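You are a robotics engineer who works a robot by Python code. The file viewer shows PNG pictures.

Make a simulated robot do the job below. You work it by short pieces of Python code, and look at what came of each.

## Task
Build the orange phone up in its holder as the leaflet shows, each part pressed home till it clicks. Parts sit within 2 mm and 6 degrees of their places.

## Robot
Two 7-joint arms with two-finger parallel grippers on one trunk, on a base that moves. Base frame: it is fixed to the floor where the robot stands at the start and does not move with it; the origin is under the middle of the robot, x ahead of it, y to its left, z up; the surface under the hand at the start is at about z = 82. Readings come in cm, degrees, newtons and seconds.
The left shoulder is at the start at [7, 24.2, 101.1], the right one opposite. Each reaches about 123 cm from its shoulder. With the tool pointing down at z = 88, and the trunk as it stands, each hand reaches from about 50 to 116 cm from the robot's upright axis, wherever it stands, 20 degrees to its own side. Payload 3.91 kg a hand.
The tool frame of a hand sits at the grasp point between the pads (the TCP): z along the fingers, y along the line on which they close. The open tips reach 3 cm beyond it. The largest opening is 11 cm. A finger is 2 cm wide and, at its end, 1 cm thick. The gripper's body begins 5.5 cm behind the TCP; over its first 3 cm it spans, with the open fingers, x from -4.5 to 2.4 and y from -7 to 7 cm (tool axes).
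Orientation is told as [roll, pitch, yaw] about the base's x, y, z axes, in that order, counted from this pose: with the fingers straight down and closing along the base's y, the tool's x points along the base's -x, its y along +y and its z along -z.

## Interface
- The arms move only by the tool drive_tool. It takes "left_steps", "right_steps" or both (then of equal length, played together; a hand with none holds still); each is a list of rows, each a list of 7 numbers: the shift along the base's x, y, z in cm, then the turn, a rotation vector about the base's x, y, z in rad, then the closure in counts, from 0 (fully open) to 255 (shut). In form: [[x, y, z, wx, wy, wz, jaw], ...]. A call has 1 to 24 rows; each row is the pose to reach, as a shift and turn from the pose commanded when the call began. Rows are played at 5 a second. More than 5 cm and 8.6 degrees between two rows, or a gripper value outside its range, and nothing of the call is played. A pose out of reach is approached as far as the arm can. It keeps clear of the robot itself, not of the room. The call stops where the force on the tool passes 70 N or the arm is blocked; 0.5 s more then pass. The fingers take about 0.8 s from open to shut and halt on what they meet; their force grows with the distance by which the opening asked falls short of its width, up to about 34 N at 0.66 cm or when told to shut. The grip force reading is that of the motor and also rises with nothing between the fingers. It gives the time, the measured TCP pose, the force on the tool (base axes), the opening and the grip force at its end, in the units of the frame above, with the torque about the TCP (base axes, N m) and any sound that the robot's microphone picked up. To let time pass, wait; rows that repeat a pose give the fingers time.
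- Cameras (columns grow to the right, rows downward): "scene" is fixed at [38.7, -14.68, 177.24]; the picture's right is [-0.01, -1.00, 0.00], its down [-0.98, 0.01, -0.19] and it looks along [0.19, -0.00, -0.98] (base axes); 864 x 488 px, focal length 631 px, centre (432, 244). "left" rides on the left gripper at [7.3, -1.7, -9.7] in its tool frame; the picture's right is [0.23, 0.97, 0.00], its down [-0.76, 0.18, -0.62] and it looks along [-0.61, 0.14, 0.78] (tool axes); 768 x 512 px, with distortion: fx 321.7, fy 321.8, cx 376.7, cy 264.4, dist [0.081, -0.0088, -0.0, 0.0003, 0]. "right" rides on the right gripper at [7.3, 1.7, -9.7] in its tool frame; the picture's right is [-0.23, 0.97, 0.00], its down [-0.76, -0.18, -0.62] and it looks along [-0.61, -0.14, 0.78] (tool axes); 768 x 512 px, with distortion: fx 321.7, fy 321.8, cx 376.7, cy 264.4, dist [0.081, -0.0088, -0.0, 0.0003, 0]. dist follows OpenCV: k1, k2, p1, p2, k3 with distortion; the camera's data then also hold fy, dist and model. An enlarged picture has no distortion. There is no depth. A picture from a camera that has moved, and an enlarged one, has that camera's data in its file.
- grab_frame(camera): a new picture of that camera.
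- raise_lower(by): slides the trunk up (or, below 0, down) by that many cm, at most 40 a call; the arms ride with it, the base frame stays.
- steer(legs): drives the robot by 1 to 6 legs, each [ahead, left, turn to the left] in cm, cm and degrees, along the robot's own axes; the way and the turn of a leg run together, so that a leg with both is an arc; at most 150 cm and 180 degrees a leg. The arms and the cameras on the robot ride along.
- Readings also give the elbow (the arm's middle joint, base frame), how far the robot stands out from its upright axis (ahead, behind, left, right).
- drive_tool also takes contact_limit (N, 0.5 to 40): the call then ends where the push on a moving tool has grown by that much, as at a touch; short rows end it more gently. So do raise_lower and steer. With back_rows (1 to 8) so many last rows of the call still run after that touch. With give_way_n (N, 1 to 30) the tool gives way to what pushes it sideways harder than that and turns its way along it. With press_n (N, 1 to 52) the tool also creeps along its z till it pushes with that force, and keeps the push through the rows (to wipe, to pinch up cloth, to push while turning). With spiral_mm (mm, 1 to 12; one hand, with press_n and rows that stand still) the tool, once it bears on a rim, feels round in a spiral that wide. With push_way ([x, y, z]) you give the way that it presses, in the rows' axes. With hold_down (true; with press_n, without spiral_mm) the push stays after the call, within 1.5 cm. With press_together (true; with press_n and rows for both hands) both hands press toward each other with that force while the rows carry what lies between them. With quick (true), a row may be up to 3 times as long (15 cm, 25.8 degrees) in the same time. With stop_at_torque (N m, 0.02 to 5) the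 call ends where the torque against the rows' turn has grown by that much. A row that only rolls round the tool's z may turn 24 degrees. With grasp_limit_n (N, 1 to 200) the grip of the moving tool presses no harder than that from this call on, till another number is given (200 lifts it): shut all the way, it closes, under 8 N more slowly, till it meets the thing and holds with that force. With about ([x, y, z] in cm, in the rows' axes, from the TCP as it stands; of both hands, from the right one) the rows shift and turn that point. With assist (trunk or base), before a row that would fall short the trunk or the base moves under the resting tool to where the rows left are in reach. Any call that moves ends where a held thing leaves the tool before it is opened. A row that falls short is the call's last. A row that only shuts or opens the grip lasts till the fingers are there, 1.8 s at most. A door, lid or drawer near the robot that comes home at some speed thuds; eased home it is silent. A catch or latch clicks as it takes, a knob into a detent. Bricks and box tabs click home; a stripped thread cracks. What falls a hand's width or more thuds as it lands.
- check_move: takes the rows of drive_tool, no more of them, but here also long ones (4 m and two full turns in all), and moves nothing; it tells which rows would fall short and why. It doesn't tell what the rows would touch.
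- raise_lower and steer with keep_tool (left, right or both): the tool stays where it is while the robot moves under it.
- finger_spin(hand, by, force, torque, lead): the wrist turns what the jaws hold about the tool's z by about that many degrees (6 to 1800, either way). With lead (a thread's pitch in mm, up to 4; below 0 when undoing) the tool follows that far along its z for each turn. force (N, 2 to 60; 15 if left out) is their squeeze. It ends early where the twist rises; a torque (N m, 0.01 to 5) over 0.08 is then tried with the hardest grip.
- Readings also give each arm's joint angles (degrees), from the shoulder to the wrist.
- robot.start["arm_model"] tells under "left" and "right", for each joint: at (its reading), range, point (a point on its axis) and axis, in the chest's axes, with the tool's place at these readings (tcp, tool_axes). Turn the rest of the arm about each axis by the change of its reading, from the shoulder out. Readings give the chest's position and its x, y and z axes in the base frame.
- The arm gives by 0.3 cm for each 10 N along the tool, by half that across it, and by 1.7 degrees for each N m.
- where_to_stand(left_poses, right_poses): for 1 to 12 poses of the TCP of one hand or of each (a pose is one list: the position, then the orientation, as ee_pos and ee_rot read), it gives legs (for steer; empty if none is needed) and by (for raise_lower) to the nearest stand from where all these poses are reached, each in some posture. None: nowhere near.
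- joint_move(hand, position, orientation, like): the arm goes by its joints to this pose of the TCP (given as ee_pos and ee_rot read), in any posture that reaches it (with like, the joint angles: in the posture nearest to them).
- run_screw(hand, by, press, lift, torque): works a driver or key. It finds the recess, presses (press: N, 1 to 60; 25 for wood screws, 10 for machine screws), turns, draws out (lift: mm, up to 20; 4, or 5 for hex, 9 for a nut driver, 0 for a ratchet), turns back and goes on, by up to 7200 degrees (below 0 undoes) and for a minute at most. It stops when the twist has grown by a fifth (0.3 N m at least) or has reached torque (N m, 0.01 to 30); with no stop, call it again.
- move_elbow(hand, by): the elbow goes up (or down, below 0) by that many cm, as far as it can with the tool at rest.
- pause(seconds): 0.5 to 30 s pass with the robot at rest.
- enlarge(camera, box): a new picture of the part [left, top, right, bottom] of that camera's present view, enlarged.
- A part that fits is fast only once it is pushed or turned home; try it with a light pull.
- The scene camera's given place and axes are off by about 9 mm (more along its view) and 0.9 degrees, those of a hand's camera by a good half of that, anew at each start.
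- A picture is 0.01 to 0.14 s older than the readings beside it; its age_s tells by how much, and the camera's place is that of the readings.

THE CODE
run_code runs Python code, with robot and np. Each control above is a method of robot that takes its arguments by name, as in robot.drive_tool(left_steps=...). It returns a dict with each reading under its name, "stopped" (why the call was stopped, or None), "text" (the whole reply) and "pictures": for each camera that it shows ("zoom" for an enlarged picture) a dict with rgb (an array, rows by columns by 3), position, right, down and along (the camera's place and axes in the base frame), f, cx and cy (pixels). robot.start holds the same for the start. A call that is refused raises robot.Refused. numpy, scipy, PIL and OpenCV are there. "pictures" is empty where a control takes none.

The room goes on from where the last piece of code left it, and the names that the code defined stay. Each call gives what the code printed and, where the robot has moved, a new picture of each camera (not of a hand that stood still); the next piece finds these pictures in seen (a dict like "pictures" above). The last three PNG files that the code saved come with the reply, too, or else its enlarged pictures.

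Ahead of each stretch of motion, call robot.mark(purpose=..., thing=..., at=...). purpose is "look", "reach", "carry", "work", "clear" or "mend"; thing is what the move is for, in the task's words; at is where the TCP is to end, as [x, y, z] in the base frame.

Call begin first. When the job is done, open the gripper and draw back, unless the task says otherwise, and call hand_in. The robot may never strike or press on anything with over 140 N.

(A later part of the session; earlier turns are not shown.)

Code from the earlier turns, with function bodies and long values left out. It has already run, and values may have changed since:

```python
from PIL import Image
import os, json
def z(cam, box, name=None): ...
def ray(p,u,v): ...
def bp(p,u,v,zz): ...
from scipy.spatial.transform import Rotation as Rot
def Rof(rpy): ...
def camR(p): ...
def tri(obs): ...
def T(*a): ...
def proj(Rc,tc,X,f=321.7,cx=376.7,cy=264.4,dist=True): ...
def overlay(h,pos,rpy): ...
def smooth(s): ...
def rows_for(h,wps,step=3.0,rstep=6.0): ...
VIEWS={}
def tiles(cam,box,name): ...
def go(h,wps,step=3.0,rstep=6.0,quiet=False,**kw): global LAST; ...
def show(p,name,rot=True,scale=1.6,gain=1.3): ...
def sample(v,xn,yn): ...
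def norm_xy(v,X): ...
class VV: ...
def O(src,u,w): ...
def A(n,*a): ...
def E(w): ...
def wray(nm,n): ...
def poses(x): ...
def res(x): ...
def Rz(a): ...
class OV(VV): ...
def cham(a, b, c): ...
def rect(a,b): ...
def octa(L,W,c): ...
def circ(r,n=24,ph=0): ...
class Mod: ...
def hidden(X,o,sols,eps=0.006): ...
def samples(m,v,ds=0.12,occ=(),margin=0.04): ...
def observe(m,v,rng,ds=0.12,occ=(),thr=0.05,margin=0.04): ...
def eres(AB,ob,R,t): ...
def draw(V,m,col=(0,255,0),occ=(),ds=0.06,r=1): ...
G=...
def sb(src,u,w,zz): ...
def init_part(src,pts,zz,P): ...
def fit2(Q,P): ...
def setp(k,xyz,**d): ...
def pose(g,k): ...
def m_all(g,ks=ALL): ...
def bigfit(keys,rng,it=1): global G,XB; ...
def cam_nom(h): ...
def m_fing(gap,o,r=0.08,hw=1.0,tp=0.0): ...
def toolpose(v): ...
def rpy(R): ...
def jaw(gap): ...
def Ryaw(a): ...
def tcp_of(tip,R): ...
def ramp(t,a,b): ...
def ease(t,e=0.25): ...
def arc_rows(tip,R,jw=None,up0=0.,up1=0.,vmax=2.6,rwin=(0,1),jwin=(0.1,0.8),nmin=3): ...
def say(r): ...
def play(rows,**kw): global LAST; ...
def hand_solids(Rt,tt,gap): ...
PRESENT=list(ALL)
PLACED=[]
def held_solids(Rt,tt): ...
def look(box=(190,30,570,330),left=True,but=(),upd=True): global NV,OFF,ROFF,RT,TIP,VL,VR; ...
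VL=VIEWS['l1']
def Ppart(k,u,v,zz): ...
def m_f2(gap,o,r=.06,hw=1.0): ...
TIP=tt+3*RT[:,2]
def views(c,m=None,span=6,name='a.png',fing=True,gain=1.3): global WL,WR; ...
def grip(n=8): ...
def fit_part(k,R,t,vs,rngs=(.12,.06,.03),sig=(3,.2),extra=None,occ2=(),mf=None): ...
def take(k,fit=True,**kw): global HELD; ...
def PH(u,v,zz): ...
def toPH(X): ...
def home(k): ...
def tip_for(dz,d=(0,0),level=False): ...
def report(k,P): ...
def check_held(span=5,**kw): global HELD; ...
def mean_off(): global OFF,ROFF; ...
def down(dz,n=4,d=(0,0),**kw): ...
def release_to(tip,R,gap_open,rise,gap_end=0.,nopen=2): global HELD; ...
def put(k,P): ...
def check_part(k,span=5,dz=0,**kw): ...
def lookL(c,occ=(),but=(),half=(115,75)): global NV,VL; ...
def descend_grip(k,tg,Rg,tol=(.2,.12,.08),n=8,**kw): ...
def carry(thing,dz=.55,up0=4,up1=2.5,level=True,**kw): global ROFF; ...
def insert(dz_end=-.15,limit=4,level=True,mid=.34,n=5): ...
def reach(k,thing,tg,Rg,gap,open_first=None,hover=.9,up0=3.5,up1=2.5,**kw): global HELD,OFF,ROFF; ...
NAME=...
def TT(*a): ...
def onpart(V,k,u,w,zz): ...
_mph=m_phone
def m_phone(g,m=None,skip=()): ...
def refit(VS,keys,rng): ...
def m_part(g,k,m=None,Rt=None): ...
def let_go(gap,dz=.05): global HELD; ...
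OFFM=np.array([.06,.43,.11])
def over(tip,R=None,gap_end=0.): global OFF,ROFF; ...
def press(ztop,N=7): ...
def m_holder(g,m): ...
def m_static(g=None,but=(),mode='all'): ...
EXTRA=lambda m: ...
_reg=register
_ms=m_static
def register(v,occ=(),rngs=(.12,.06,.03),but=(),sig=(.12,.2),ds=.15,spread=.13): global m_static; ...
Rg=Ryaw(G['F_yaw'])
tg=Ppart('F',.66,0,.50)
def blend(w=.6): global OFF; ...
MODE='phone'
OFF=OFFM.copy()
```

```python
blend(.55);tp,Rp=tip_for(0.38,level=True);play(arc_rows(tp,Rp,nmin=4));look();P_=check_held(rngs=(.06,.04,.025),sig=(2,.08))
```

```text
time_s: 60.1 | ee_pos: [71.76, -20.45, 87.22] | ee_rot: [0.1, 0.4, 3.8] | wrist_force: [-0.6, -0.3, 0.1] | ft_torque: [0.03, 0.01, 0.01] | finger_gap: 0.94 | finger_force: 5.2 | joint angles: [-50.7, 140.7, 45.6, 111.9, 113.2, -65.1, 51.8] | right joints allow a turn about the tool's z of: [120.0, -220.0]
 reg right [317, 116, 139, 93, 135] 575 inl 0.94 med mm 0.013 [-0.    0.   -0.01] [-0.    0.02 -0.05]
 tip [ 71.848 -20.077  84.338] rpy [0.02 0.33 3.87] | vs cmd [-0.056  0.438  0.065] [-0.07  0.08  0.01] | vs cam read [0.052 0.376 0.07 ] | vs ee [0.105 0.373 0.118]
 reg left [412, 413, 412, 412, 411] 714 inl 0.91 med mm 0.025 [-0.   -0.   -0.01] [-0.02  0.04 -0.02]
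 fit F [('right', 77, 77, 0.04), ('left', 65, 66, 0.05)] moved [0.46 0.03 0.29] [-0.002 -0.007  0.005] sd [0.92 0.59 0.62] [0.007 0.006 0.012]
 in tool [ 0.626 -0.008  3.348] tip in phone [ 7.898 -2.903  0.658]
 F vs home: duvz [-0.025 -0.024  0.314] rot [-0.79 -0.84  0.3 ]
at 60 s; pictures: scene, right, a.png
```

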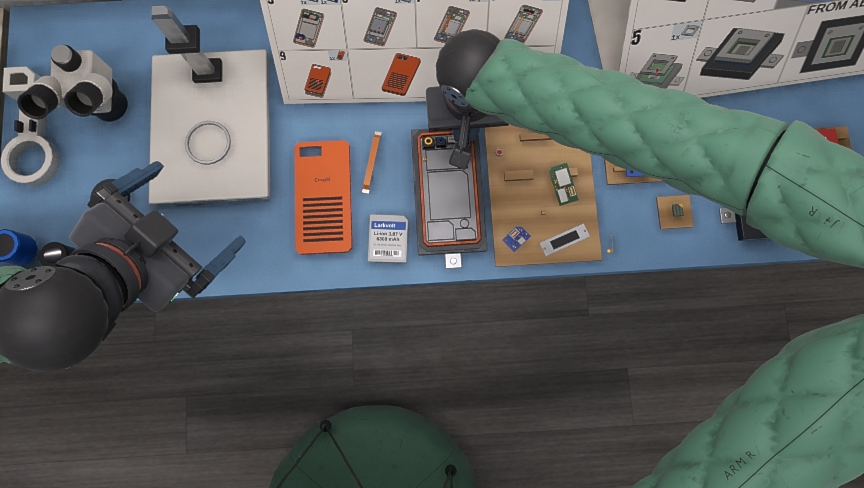

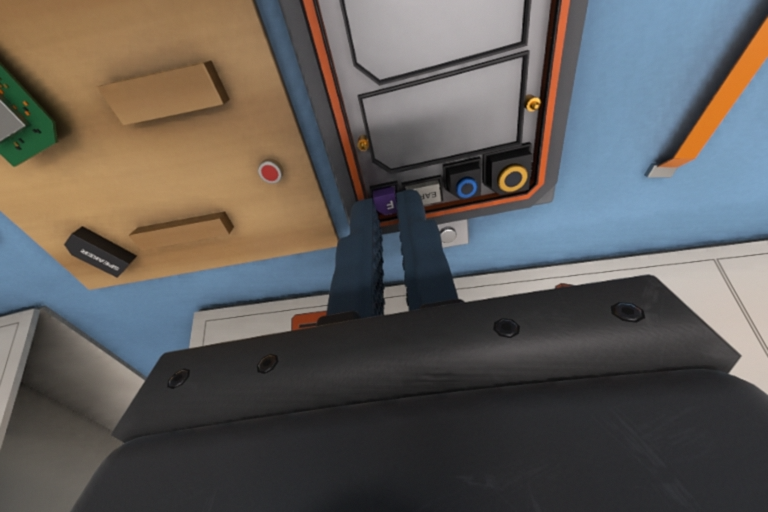

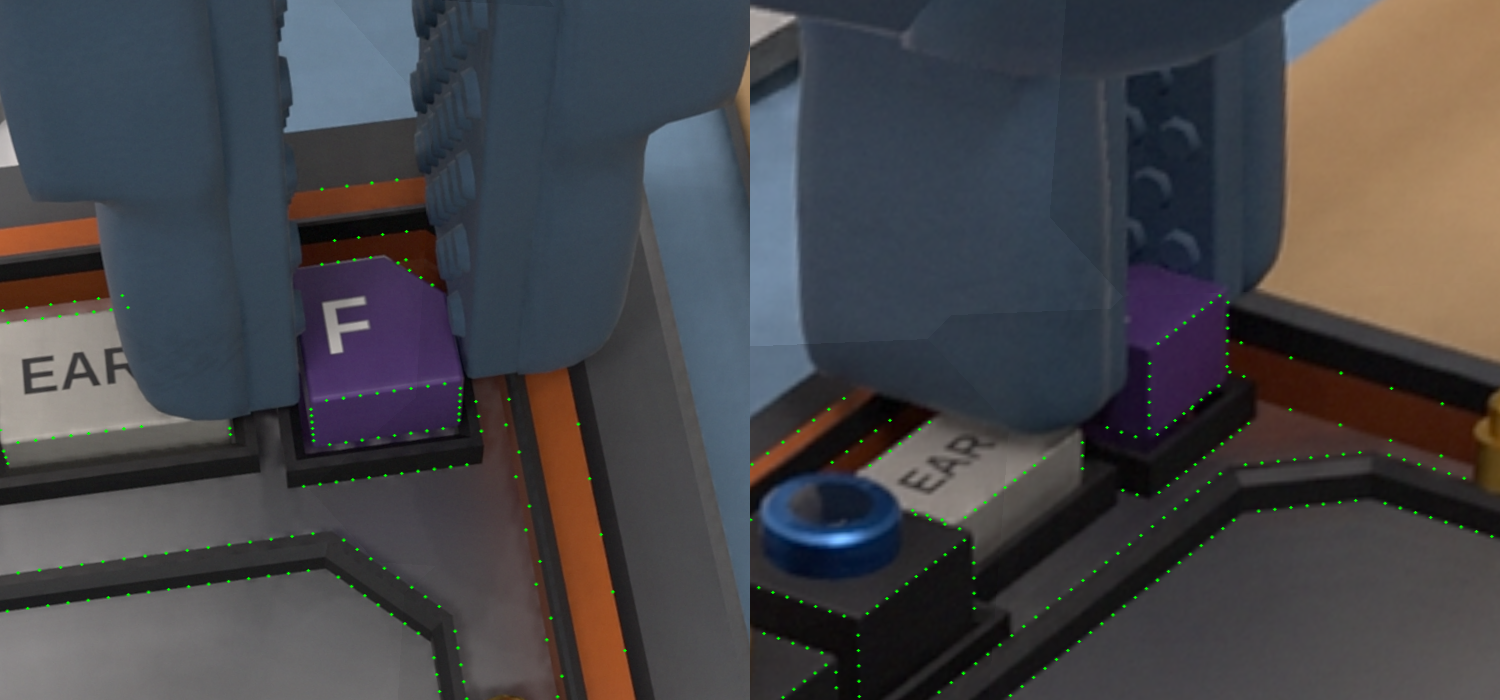

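```python
OFFM=np.array([.02,.43,.11])
def seated(k,P,zmax=.17):
    Rh,th=home(k);d=P[1]-th;return np.hypot(d[0],d[1])<.06 and d[2]<zmax and np.degrees(Rot.from_matrix(Rh.T@P[0]).magnitude())<3
def finger_press(k,u,v,ztop,R,tol=(.15,.15),N=7,clear=.55):
    robot.mark(purpose='work',thing=NAME[k],at=tcp_of(PH(u,v,G['zf']+ztop),R).round(1).tolist())
    over(PH(u,v,G['zf']+ztop+clear),R);look(left=False,but=(k,));e=toPH(TIP);print(e)
    if abs(e[0]-u)<tol[0] and abs(e[1]-v)<tol[1]:
        press(ztop,N);look(but=(k,));print(toPH(TIP))
    else: lookL(TIP)
    views(PH(u,v,G['zf']+ztop),m_static())
R00=Ryaw(G['pyaw'])
let_go(1.5,-.03);look(but=('F',));P_=check_part('F',dz=.15,rngs=(.1,.05,.025),sig=(4,.1));os.replace('a.png','b.png')
if seated('F',P_): finger_press('F',6.95,-2.5,.7,R00)
```

```text
time_s: 60.9 | ee_pos: [71.75, -20.44, 87.21] | ee_rot: [0.1, 0.4, 3.8] | wrist_force: [-0.3, -0.6, 1.5] | ft_torque: [-0.07, 0.03, -0.02] | finger_gap: 1.46 | finger_force: 0.1 | joint angles: [-50.7, 140.7, 45.6, 111.9, 113.3, -65.2, 51.8] | right joints allow a turn about the tool's z of: [120.0, -220.0]
 reg right [320, 126, 132, 90, 130] 576 inl 0.95 med mm 0.013 [-0.   -0.01 -0.09] [-0.01  0.02 -0.03]
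 tip [ 71.833 -20.07   84.338] rpy [-0.    0.36  3.78] | vs cmd [-0.069  0.446  0.094] [-0.1   0.11 -0.08] | vs cam read [0.046 0.369 0.075] | vs ee [0.102 0.371 0.128]
 reg left [398, 397, 398, 398, 398] 696 inl 0.90 med mm 0.027 [ 0.   -0.04 -0.07] [-0.    0.05 -0.03]
 fit F [('right', 100, 100, 0.051), ('left', 51, 51, 0.042)] moved [ 1.07 -1.4   1.85] [-0.017 -0.006 -0.017] sd [0.58 0.67 0.4 ] [0.006 0.003 0.01 ]
 F vs home: duvz [-0.005  0.004  0.133] rot [ 1.   -1.45  1.85]
 tip in phone [ 7.884 -2.895  0.657]
time_s: 62.4 | ee_pos: [70.84, -20.2, 87.77] | ee_rot: [0.0, 0.0, 2.8] | wrist_force: [-0.3, 0.1, 0.1] | ft_torque: [-0.03, 0.0, 0.02] | finger_gap: 0.0 | finger_force: 0.0 | joint angles: [-49.6, 140.6, 45.3, 113.3, 113.2, -64.9, 53.8] | right joints allow a turn about the tool's z of: [120.0, -230.0]
 reg right [342, 93, 127, 150, 188] 607 inl 0.95 med mm 0.012 [ 0.03  0.   -0.1 ] [ 0.02 -0.02 -0.13]
 tip [ 70.906 -19.768  84.931] rpy [-0.14 -0.03  2.78] | vs cmd [0.043 0.39  0.11 ] [-0.14 -0.04 -0.03] | vs cam read [ 0.071  0.339 -0.038] | vs ee [0.064 0.439 0.161]
[ 6.97238211 -2.54818391  1.25044202]
time_s: 64.0 | ee_pos: [70.75, -20.12, 87.32] | ee_rot: [0.0, -0.1, 2.8] | wrist_force: [0.1, -1.9, 7.5] | ft_torque: [-0.08, 0.02, -0.01] | finger_gap: 0.0 | finger_force: 0.4 | joint angles: [-49.9, 140.8, 45.1, 113.4, 112.8, -64.4, 54.1] | right joints allow a turn about the tool's z of: [120.0, -230.0] | heard: snap
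 reg right [327, 156, 112, 329, 212] 575 inl 0.96 med mm 0.013 [-0.03 -0.   -0.03] [ 0.04 -0.07  0.01]
 tip [ 70.883 -19.704  84.383] rpy [-0.18 -0.12  2.74] | vs cmd [0.015 0.456 0.344] [-0.18 -0.13 -0.07] | vs cam read [0.101 0.273 0.053] | vs ee [0.126 0.425 0.063]
 reg left [414, 418, 414, 414, 414] 719 inl 0.90 med mm 0.030 [-0.   -0.03 -0.07] [-0.02  0.05 -0.02]
[ 6.95271612 -2.48343611  0.70273105]
at 64 s; pictures: scene, right, b.png, a.png
```

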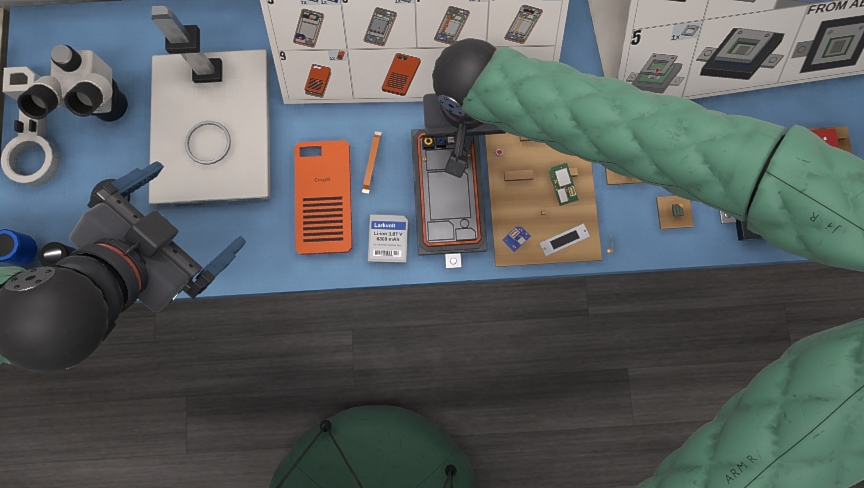

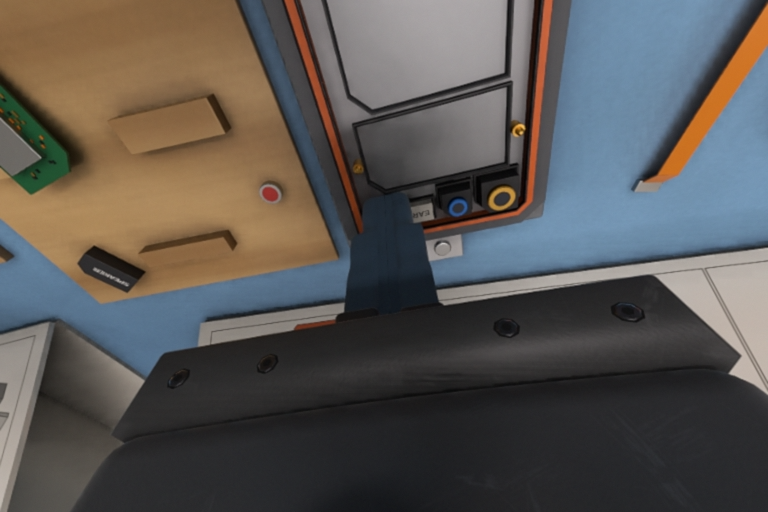

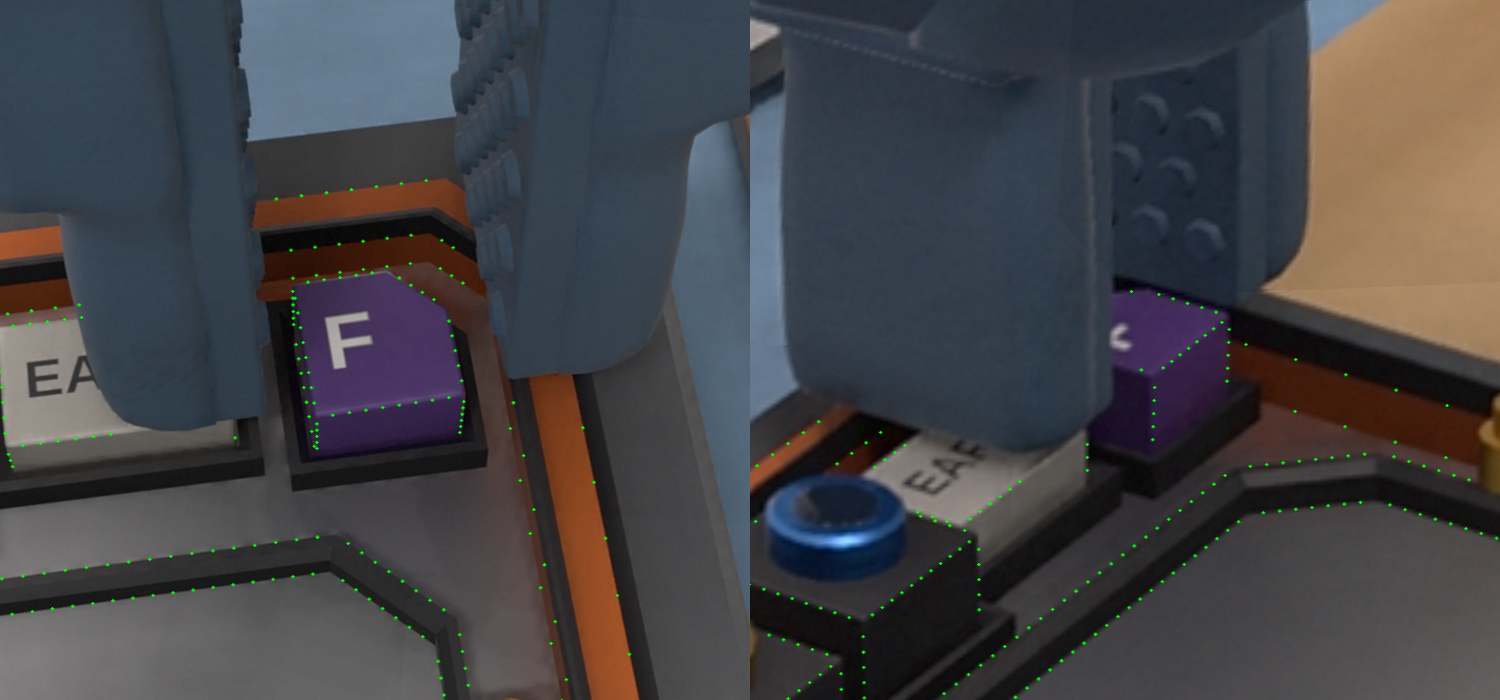

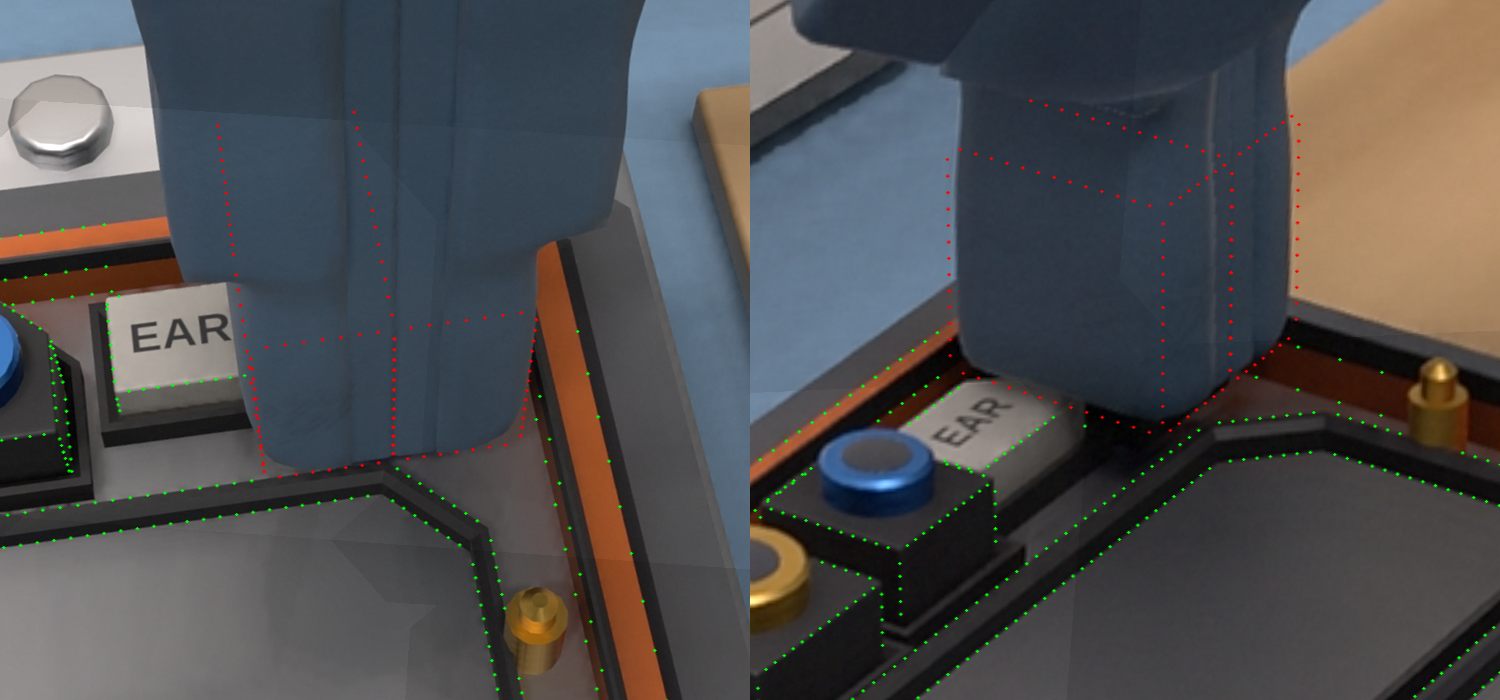

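```python
MODE='table';OFF=OFFM.copy();G['mot_yaw']=-48.
Rg=Ryaw(42);tg=Ppart('mot',0,0,.25)
reach('mot','vibration motor',tg,Rg,1.6,hover=.8);print(toPH(tg+Rg@[-1,1.8,0]),toPH(tg+Rg@[1,1.8,0]))
```

```text
7 every row is in reach
time_s: 65.9 | ee_pos: [69.55, -25.8, 86.58] | ee_rot: [0.2, 0.0, 41.9] | wrist_force: [-0.8, -0.3, -1.0] | ft_torque: [-0.03, -0.03, -0.01] | finger_gap: 1.58 | finger_force: 0.2 | joint angles: [-51.6, 132.5, 47.1, 115.3, 108.3, -68.7, 13.0] | right joints allow a turn about the tool's z of: [170.0, -180.0]
 reg right [155, 152, 156, 70, 77] 295 inl 0.82 med mm 0.044 [-0.01 -0.01  0.02] [-0.07  0.02  0.1 ]
 tip [ 69.582 -25.388  83.717] rpy [ 2.700e-01 -4.000e-02  4.191e+01] | vs cmd [0.059 0.48  0.203] [ 0.23  0.15 -0.09] | vs cam read [0.008 0.342 0.141] | vs ee [0.04  0.4   0.137]
 reg left [238, 238, 238, 238, 238] 535 inl 0.79 med mm 0.051 [-0.03  0.04  0.01] [ 0.01 -0.   -0.05]
err [0.031 0.061 0.893]
[ 4.97874717 -6.12949963 -0.85586823] [ 3.42859846 -7.3932397  -0.85586823]
at 66 s; pictures: scene, right, b.png
```

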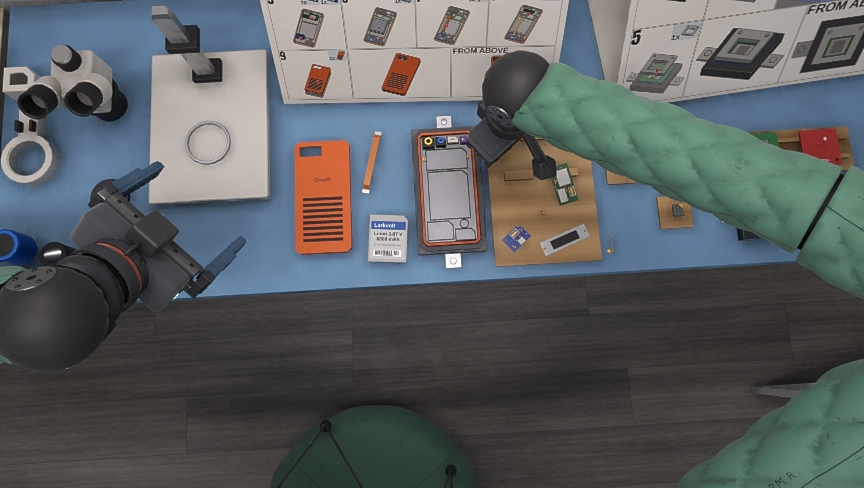

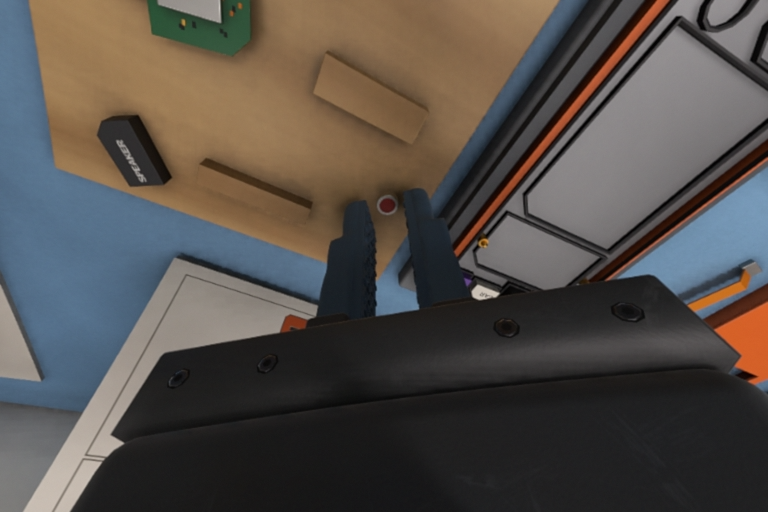

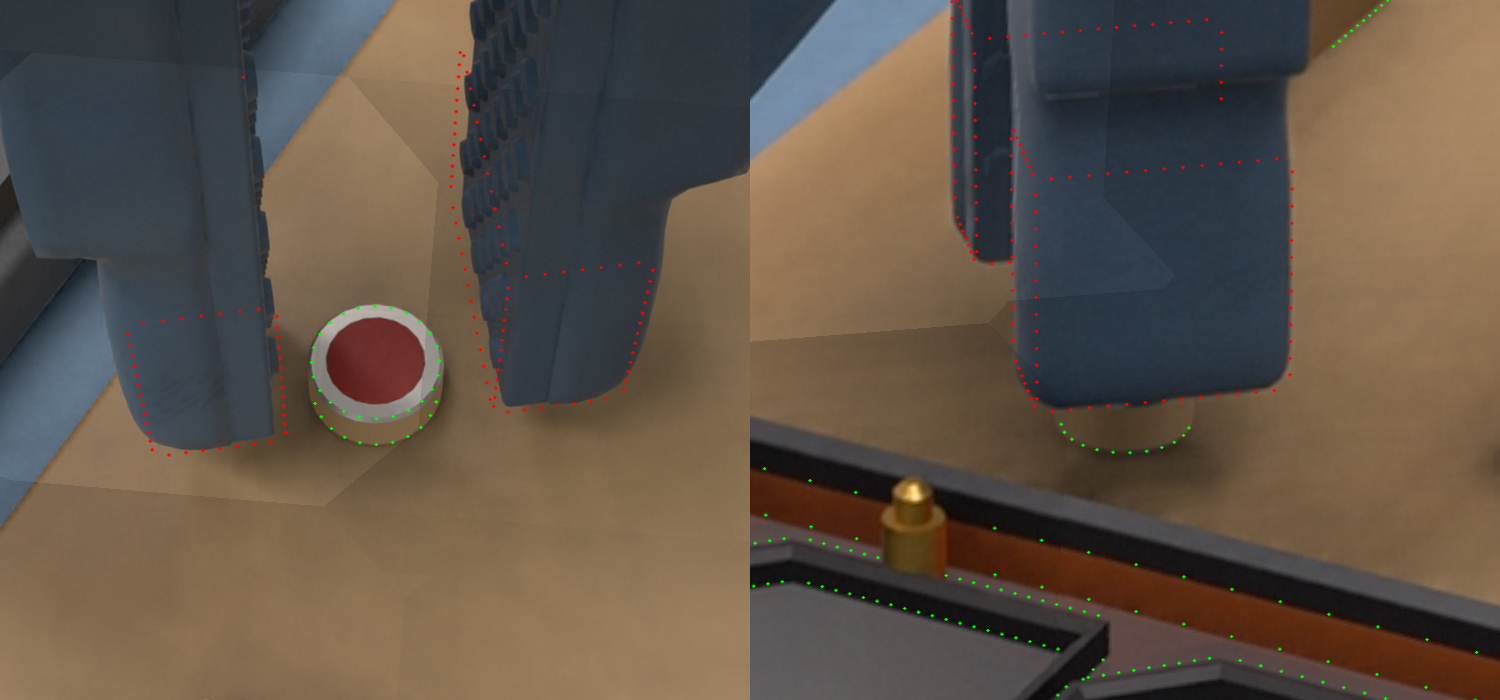

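```python
vs=tiles('scene',[300,110,520,280],'s1');vs['R']=VIEWS['s0']['R'].copy();vs['t']=VIEWS['s0']['t'].copy()
VR['tiles']+=tiles('right',[560,0,768,260],'tmp')['tiles']
G['ph_h']=0
def mfp(P):
    m=_mph(dict(G,px=0,py=0,pyaw=0),skip=PLACED);o=np.array([0,0,G['zf']])
    m.A=[(a-o)@P[0].T+P[1] for a in m.A];m.B=[(a-o)@P[0].T+P[1] for a in m.B];m.N=[a@P[0].T for a in m.N];m.sol=[(a,b,c,P[0],P[1]-P[0]@o) for a,b,c,_,_ in m.sol];return m
P_=fit_part('ph',Rz(G['pyaw']),PH(0,0,G['zf']),[VR,VL,vs],mf=mfp)
Image.fromarray(np.hstack([OV(v,PH(-6,0,84.08),G['pyaw'],60,700,600).im for v in('s0','s1')])).save('a.png')
```

```text
fit ph [('right', 621, 1247, 0.022), ('left', 1180, 1354, 0.034), ('scene', 1133, 1139, 0.047)] moved [0.03 0.04 0.04] [ 0.011  0.042 -0.003] sd [0.02 0.01 0.01] [0.001 0.001 0.001]
at 66 s; pictures: a.png
```

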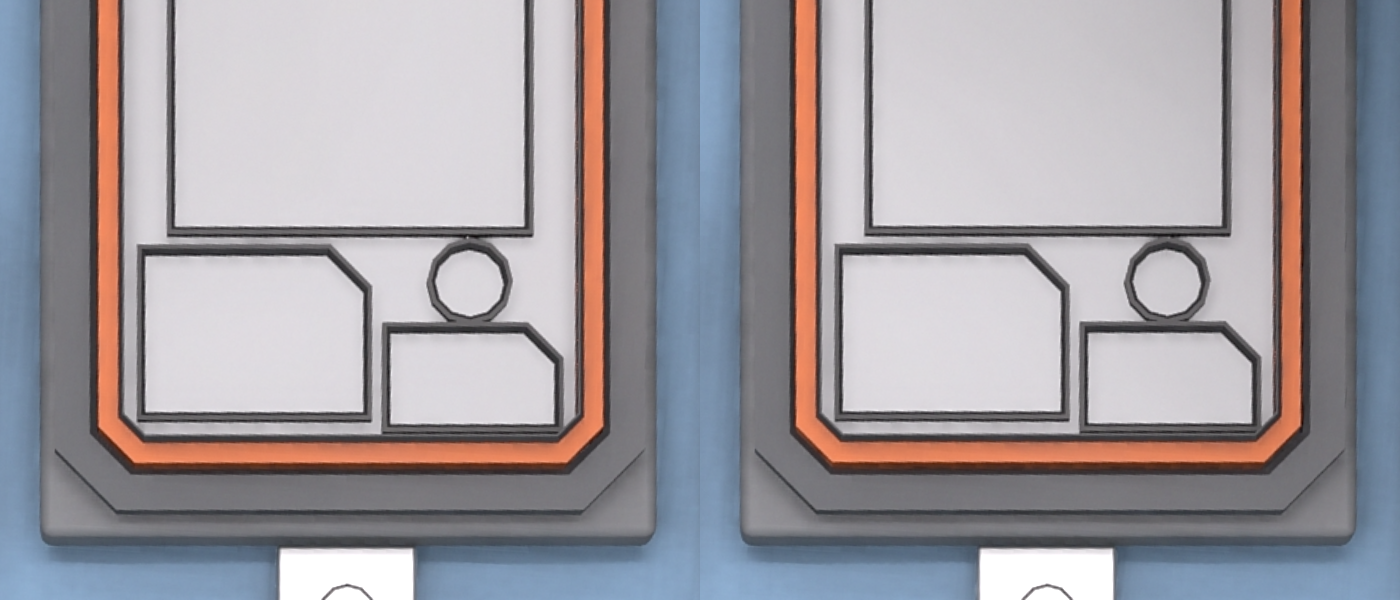

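```python
G['mot_r']=.54;G['mot_h']=.45;blend();descend_grip('mot',tg,Rg,tol=(.15,.13,.07))
```

```text
time_s: 66.9 | ee_pos: [69.51, -25.91, 85.79] | ee_rot: [-0.3, 0.0, 41.8] | wrist_force: [1.2, 0.6, 0.3] | ft_torque: [0.02, -0.01, -0.02] | finger_gap: 1.58 | finger_force: 0.1 | joint angles: [-51.9, 132.7, 46.5, 115.6, 107.2, -67.9, 13.6] | right joints allow a turn about the tool's z of: [160.0, -180.0]
 reg right [135, 135, 56, 72, 45] 289 inl 0.76 med mm 0.045 [ 0.02 -0.04  0.02] [0.06 0.01 0.06]
 tip [ 69.598 -25.466  82.835] rpy [-3.900e-01 -2.000e-02  4.194e+01] | vs cmd [0.075 0.458 0.156] [-0.05 -0.13 -0.15] | vs cam read [0.116 0.346 0.146] | vs ee [0.074 0.459 0.045]
 err in tool axes [-0.024 -0.043 -0.01 ]
time_s: 68.1 | ee_pos: [69.51, -25.92, 85.81] | ee_rot: [-0.2, 0.0, 41.8] | wrist_force: [0.3, -0.5, 0.8] | mean force: [-0.06, 0.02, 0.25] | ft_torque: [0.01, 0.02, 0.01] | finger_gap: 0.97 | finger_force: 16.6 | joint angles: [-51.9, 132.7, 46.6, 115.6, 107.3, -68.0, 13.5] | right joints allow a turn about the tool's z of: [160.0, -180.0]
 reg right [127, 53, 87, 128, 127] 258 inl 0.83 med mm 0.042 [-0.01 -0.06 -0.03] [-0.09 -0.03  0.01]
 tip [ 69.603 -25.479  82.856] rpy [-0.26 -0.06 41.96] | vs cmd [0.083 0.439 0.177] [ 0.07 -0.07 -0.13] | vs cam read [0.002 0.305 0.127] | vs ee [0.082 0.449 0.046]
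 reg left [233, 233, 233, 233, 233] 496 inl 0.79 med mm 0.045 [-0.03  0.04 -0.  ] [ 0.03  0.02 -0.04]
 fit mot [('right', 40, 40, 0.034)] moved [-1.75 -3.46 -0.  ] [ 0.093 -0.004 -0.131] sd [1.26 1.34 2.92] [0.038 0.022 0.077]
 in tool [-0.056 -0.027  3.412]
at 68 s; pictures: scene, right, a.png
```

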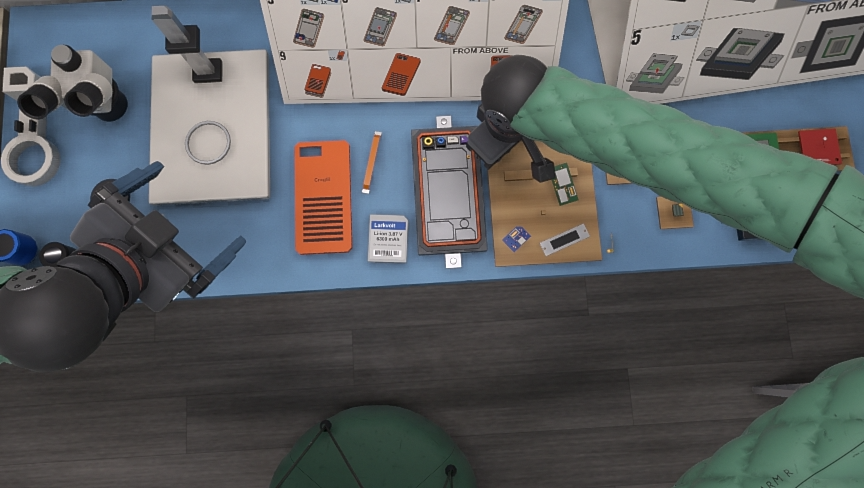

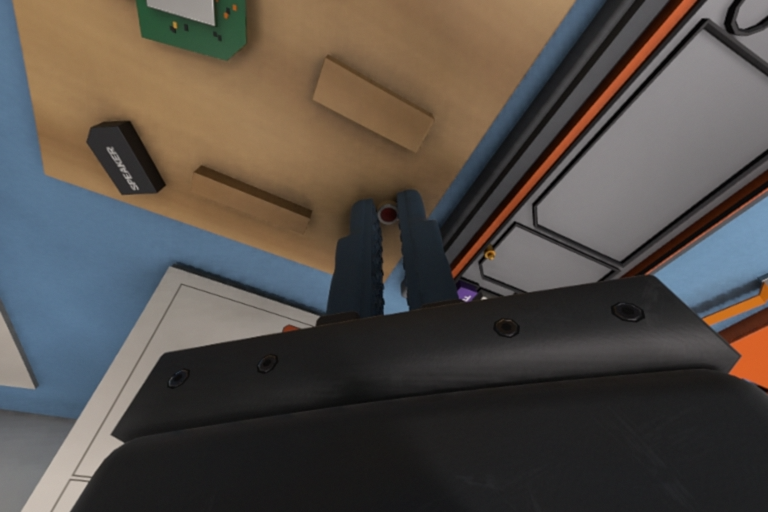

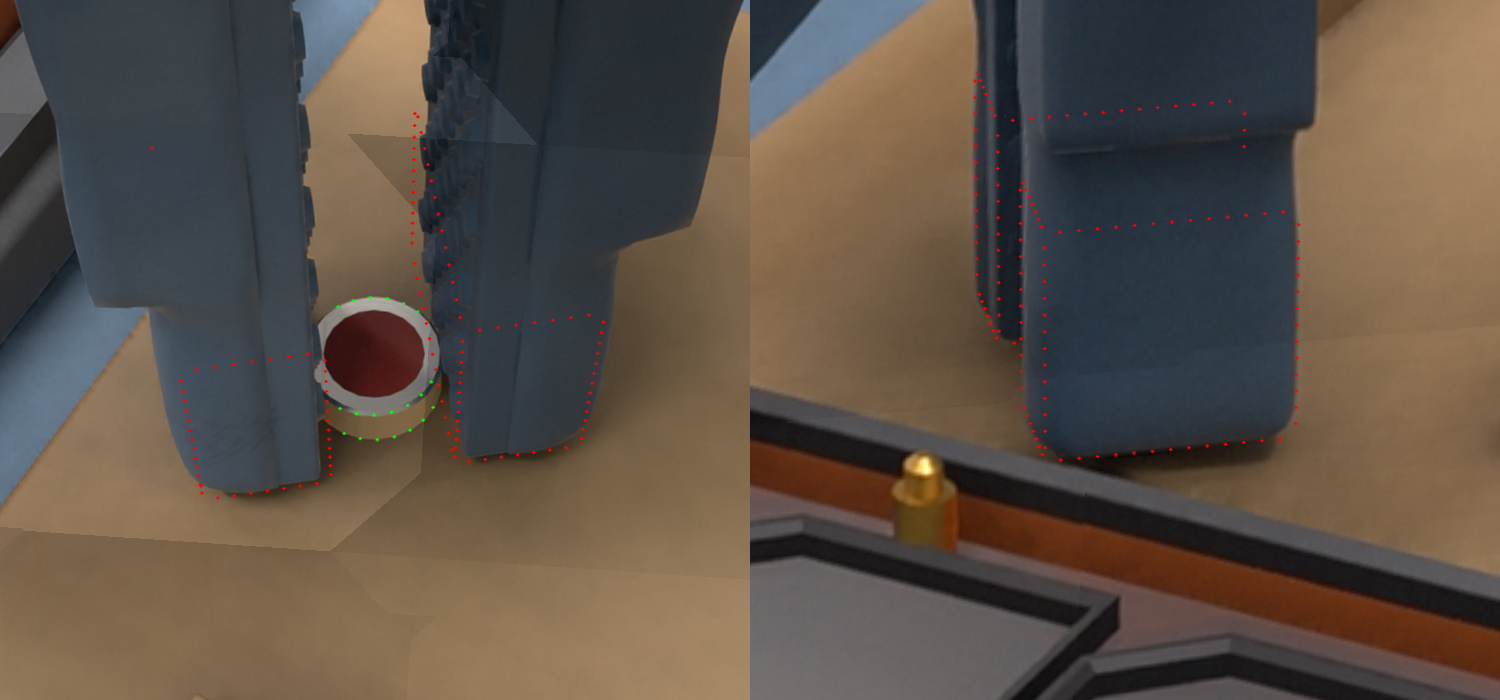

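```python
HELD=['mot',Ryaw(90).T@np.eye(3),np.array([.02,0,3.27])]
MODE='phone';OFF=OFFM.copy();P_=carry('vibration motor',dz=.65)
```

```text
12 [ 0.   0.  92.8] every row is in reach
time_s: 70.9 | ee_pos: [58.39, -20.33, 87.55] | ee_rot: [0.0, 0.0, 92.7] | wrist_force: [-0.5, -0.4, 0.0] | ft_torque: [-0.03, -0.01, 0.02] | finger_gap: 0.97 | finger_force: 17.0 | joint angles: [-51.0, 130.5, 52.5, 129.8, 105.1, -70.3, -23.1] | right joints allow a turn about the tool's z of: [200.0, -150.0]
 reg right [215, 114, 76, 286, 204] 517 inl 0.91 med mm 0.017 [ 0.01 -0.06  0.02] [ 0.14 -0.02 -0.03]
 tip [ 58.34  -19.976  84.618] rpy [-0.13 -0.13 92.76] | vs cmd [0.085 0.26  0.127] [ 0.14 -0.12 -0.05] | vs cam read [0.194 0.304 0.091] | vs ee [-0.056  0.347  0.068]
 reg left [409, 408, 409, 408, 410] 734 inl 0.90 med mm 0.020 [ 0.02  0.01 -0.02] [-0.01 -0.02  0.  ]
 fit mot [('right', 39, 42, 0.065), ('left', 34, 34, 0.06)] moved [ 1.38  1.21 -0.01] [ 0.011 -0.022 -0.003] sd [0.66 1.23 2.92] [0.006 0.004 0.005]
 in tool [ 0.035 -0.004  3.272] tip in phone [-5.588 -2.139  0.937]
 mot vs home: duvz [ 0.067 -0.18   0.665] rot [ 1.57  1.02 -0.07]
at 71 s; pictures: scene, right, a.png
```

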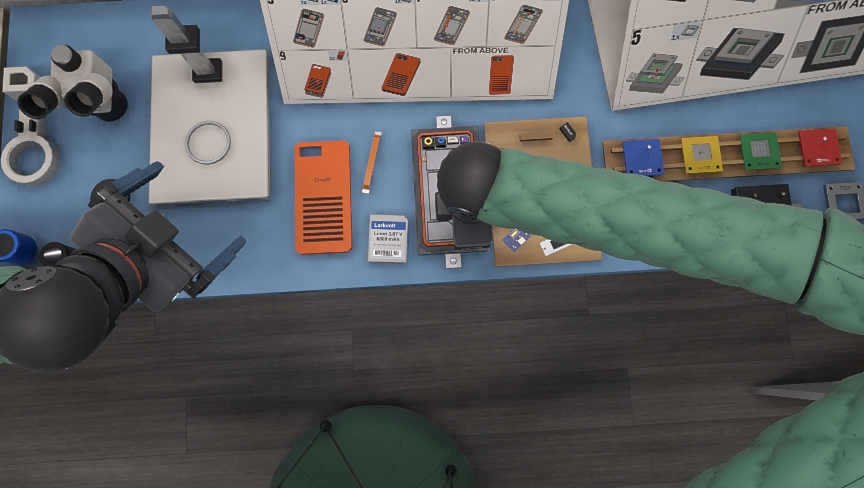

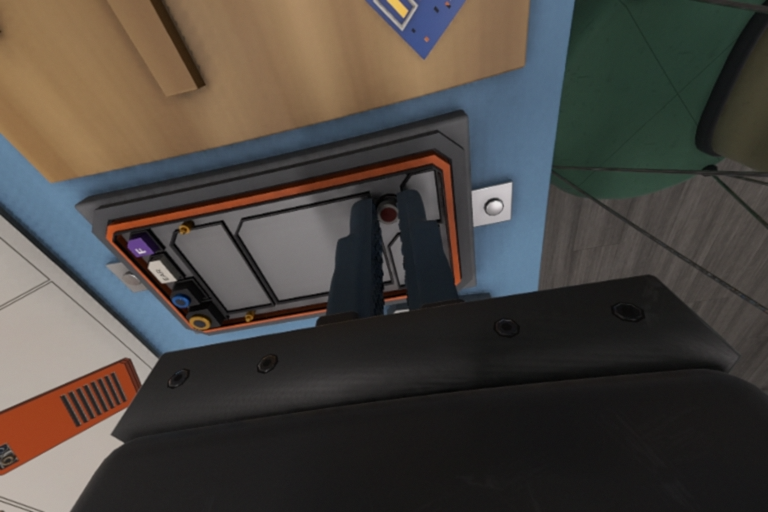

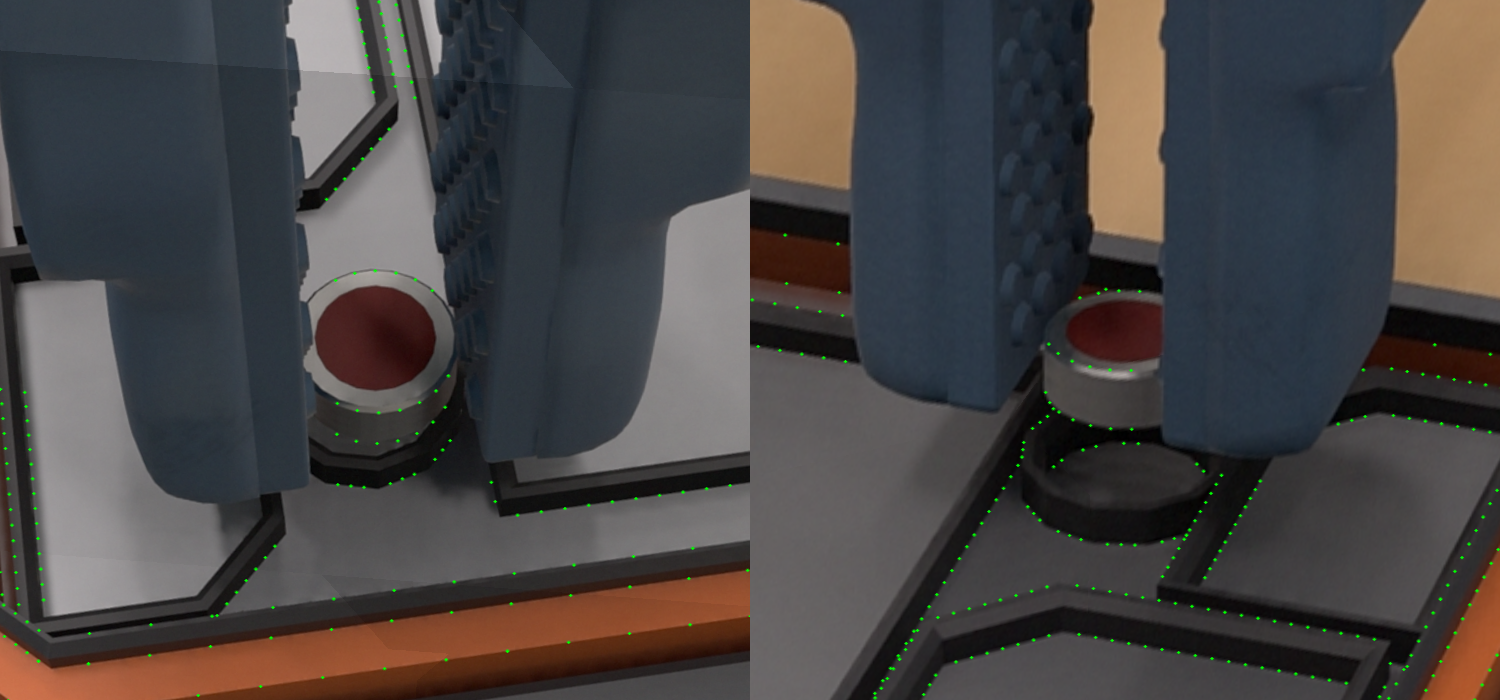

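```python
def to_rim(dz=.36,w=.55,level=True,**kw):
    blend(w);tp,Rp=tip_for(dz,level=level);play(arc_rows(tp,Rp,nmin=4));look();P=check_held(**{**dict(rngs=(.05,.035,.025),sig=(1.5,.05)),**kw})
    return P,(P[1]-home(HELD[0])[1])@Rz(G['pyaw'])
P_,e=to_rim()
if np.hypot(*e[:2])<.08:
    down(e[2]+.17,6,(-e[0]*.6,-e[1]*.6),contact_limit=10);look();P_=check_held(rngs=(.04,.025),sig=(1.5,.05))
```

```text
time_s: 72.0 | ee_pos: [58.17, -20.13, 87.15] | ee_rot: [0.0, 0.0, 92.7] | wrist_force: [-0.1, 0.4, 0.6] | ft_torque: [0.02, 0.0, 0.02] | finger_gap: 0.97 | finger_force: 16.5 | joint angles: [-51.2, 130.8, 52.4, 130.0, 104.8, -69.9, -22.6] | right joints allow a turn about the tool's z of: [200.0, -150.0]
 reg right [232, 60, 113, 211, 285] 514 inl 0.89 med mm 0.015 [0.05 0.03 0.04] [-0.09 -0.06 -0.01]
 tip [ 58.226 -19.756  84.301] rpy [-0.17 -0.11 92.76] | vs cmd [0.008 0.373 0.108] [ 0.25 -0.28 -0.11] | vs cam read [0.002 0.263 0.098] | vs ee [0.047 0.368 0.151]
 reg left [395, 395, 395, 395, 395] 704 inl 0.90 med mm 0.023 [0.   0.03 0.  ] [-0.   -0.01 -0.  ]
 fit mot [('right', 41, 42, 0.059), ('left', 32, 34, 0.042)] moved [ 0.45 -0.78  0.01] [-0.002 -0.001  0.004] sd [0.63 1.04 1.49] [0.006 0.004 0.006]
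 in tool [ 0.033 -0.007  3.268] tip in phone [-5.692 -1.914  0.621]
 mot vs home: duvz [-0.034  0.046  0.352] rot [ 1.96  0.17 -0.04]
time_s: 73.7 | ee_pos: [58.1, -20.27, 86.8] | ee_rot: [0.0, 0.1, 92.7] | wrist_force: [-1.4, 0.1, 4.2] | ft_torque: [-0.01, 0.01, 0.02] | finger_gap: 0.97 | finger_force: 17.0 | joint angles: [-51.3, 130.8, 52.1, 130.0, 104.5, -69.6, -22.6] | right joints allow a turn about the tool's z of: [200.0, -150.0]
 reg right [239, 213, 165, 107, 103] 416 inl 0.89 med mm 0.016 [ 0.02 -0.04  0.07] [ 0.05 -0.01  0.02]
 tip [ 58.278 -19.802  83.986] rpy [-1.500e-01 -7.000e-02  9.272e+01] | vs cmd [0.04  0.356 0.315] [ 0.21 -0.27 -0.15] | vs cam read [0.111 0.294 0.126] | vs ee [0.17  0.464 0.186]
 reg left [385, 385, 385, 386, 385] 691 inl 0.90 med mm 0.020 [-0.01 -0.   -0.02] [ 0.02  0.01 -0.02]
 fit mot [('right', 28, 28, 0.058), ('left', 18, 20, 0.054)] moved [1.18 1.24 0.05] [0.009 0.007 0.007] sd [0.73 1.08 1.49] [0.007 0.006 0.008]
 in tool [ 0.02  -0.009  3.261] tip in phone [-5.642 -1.962  0.306]
 mot vs home: duvz [0.019 0.011 0.045] rot [ 3.16  1.37 -0.05]
at 74 s; pictures: scene, right, a.png
```

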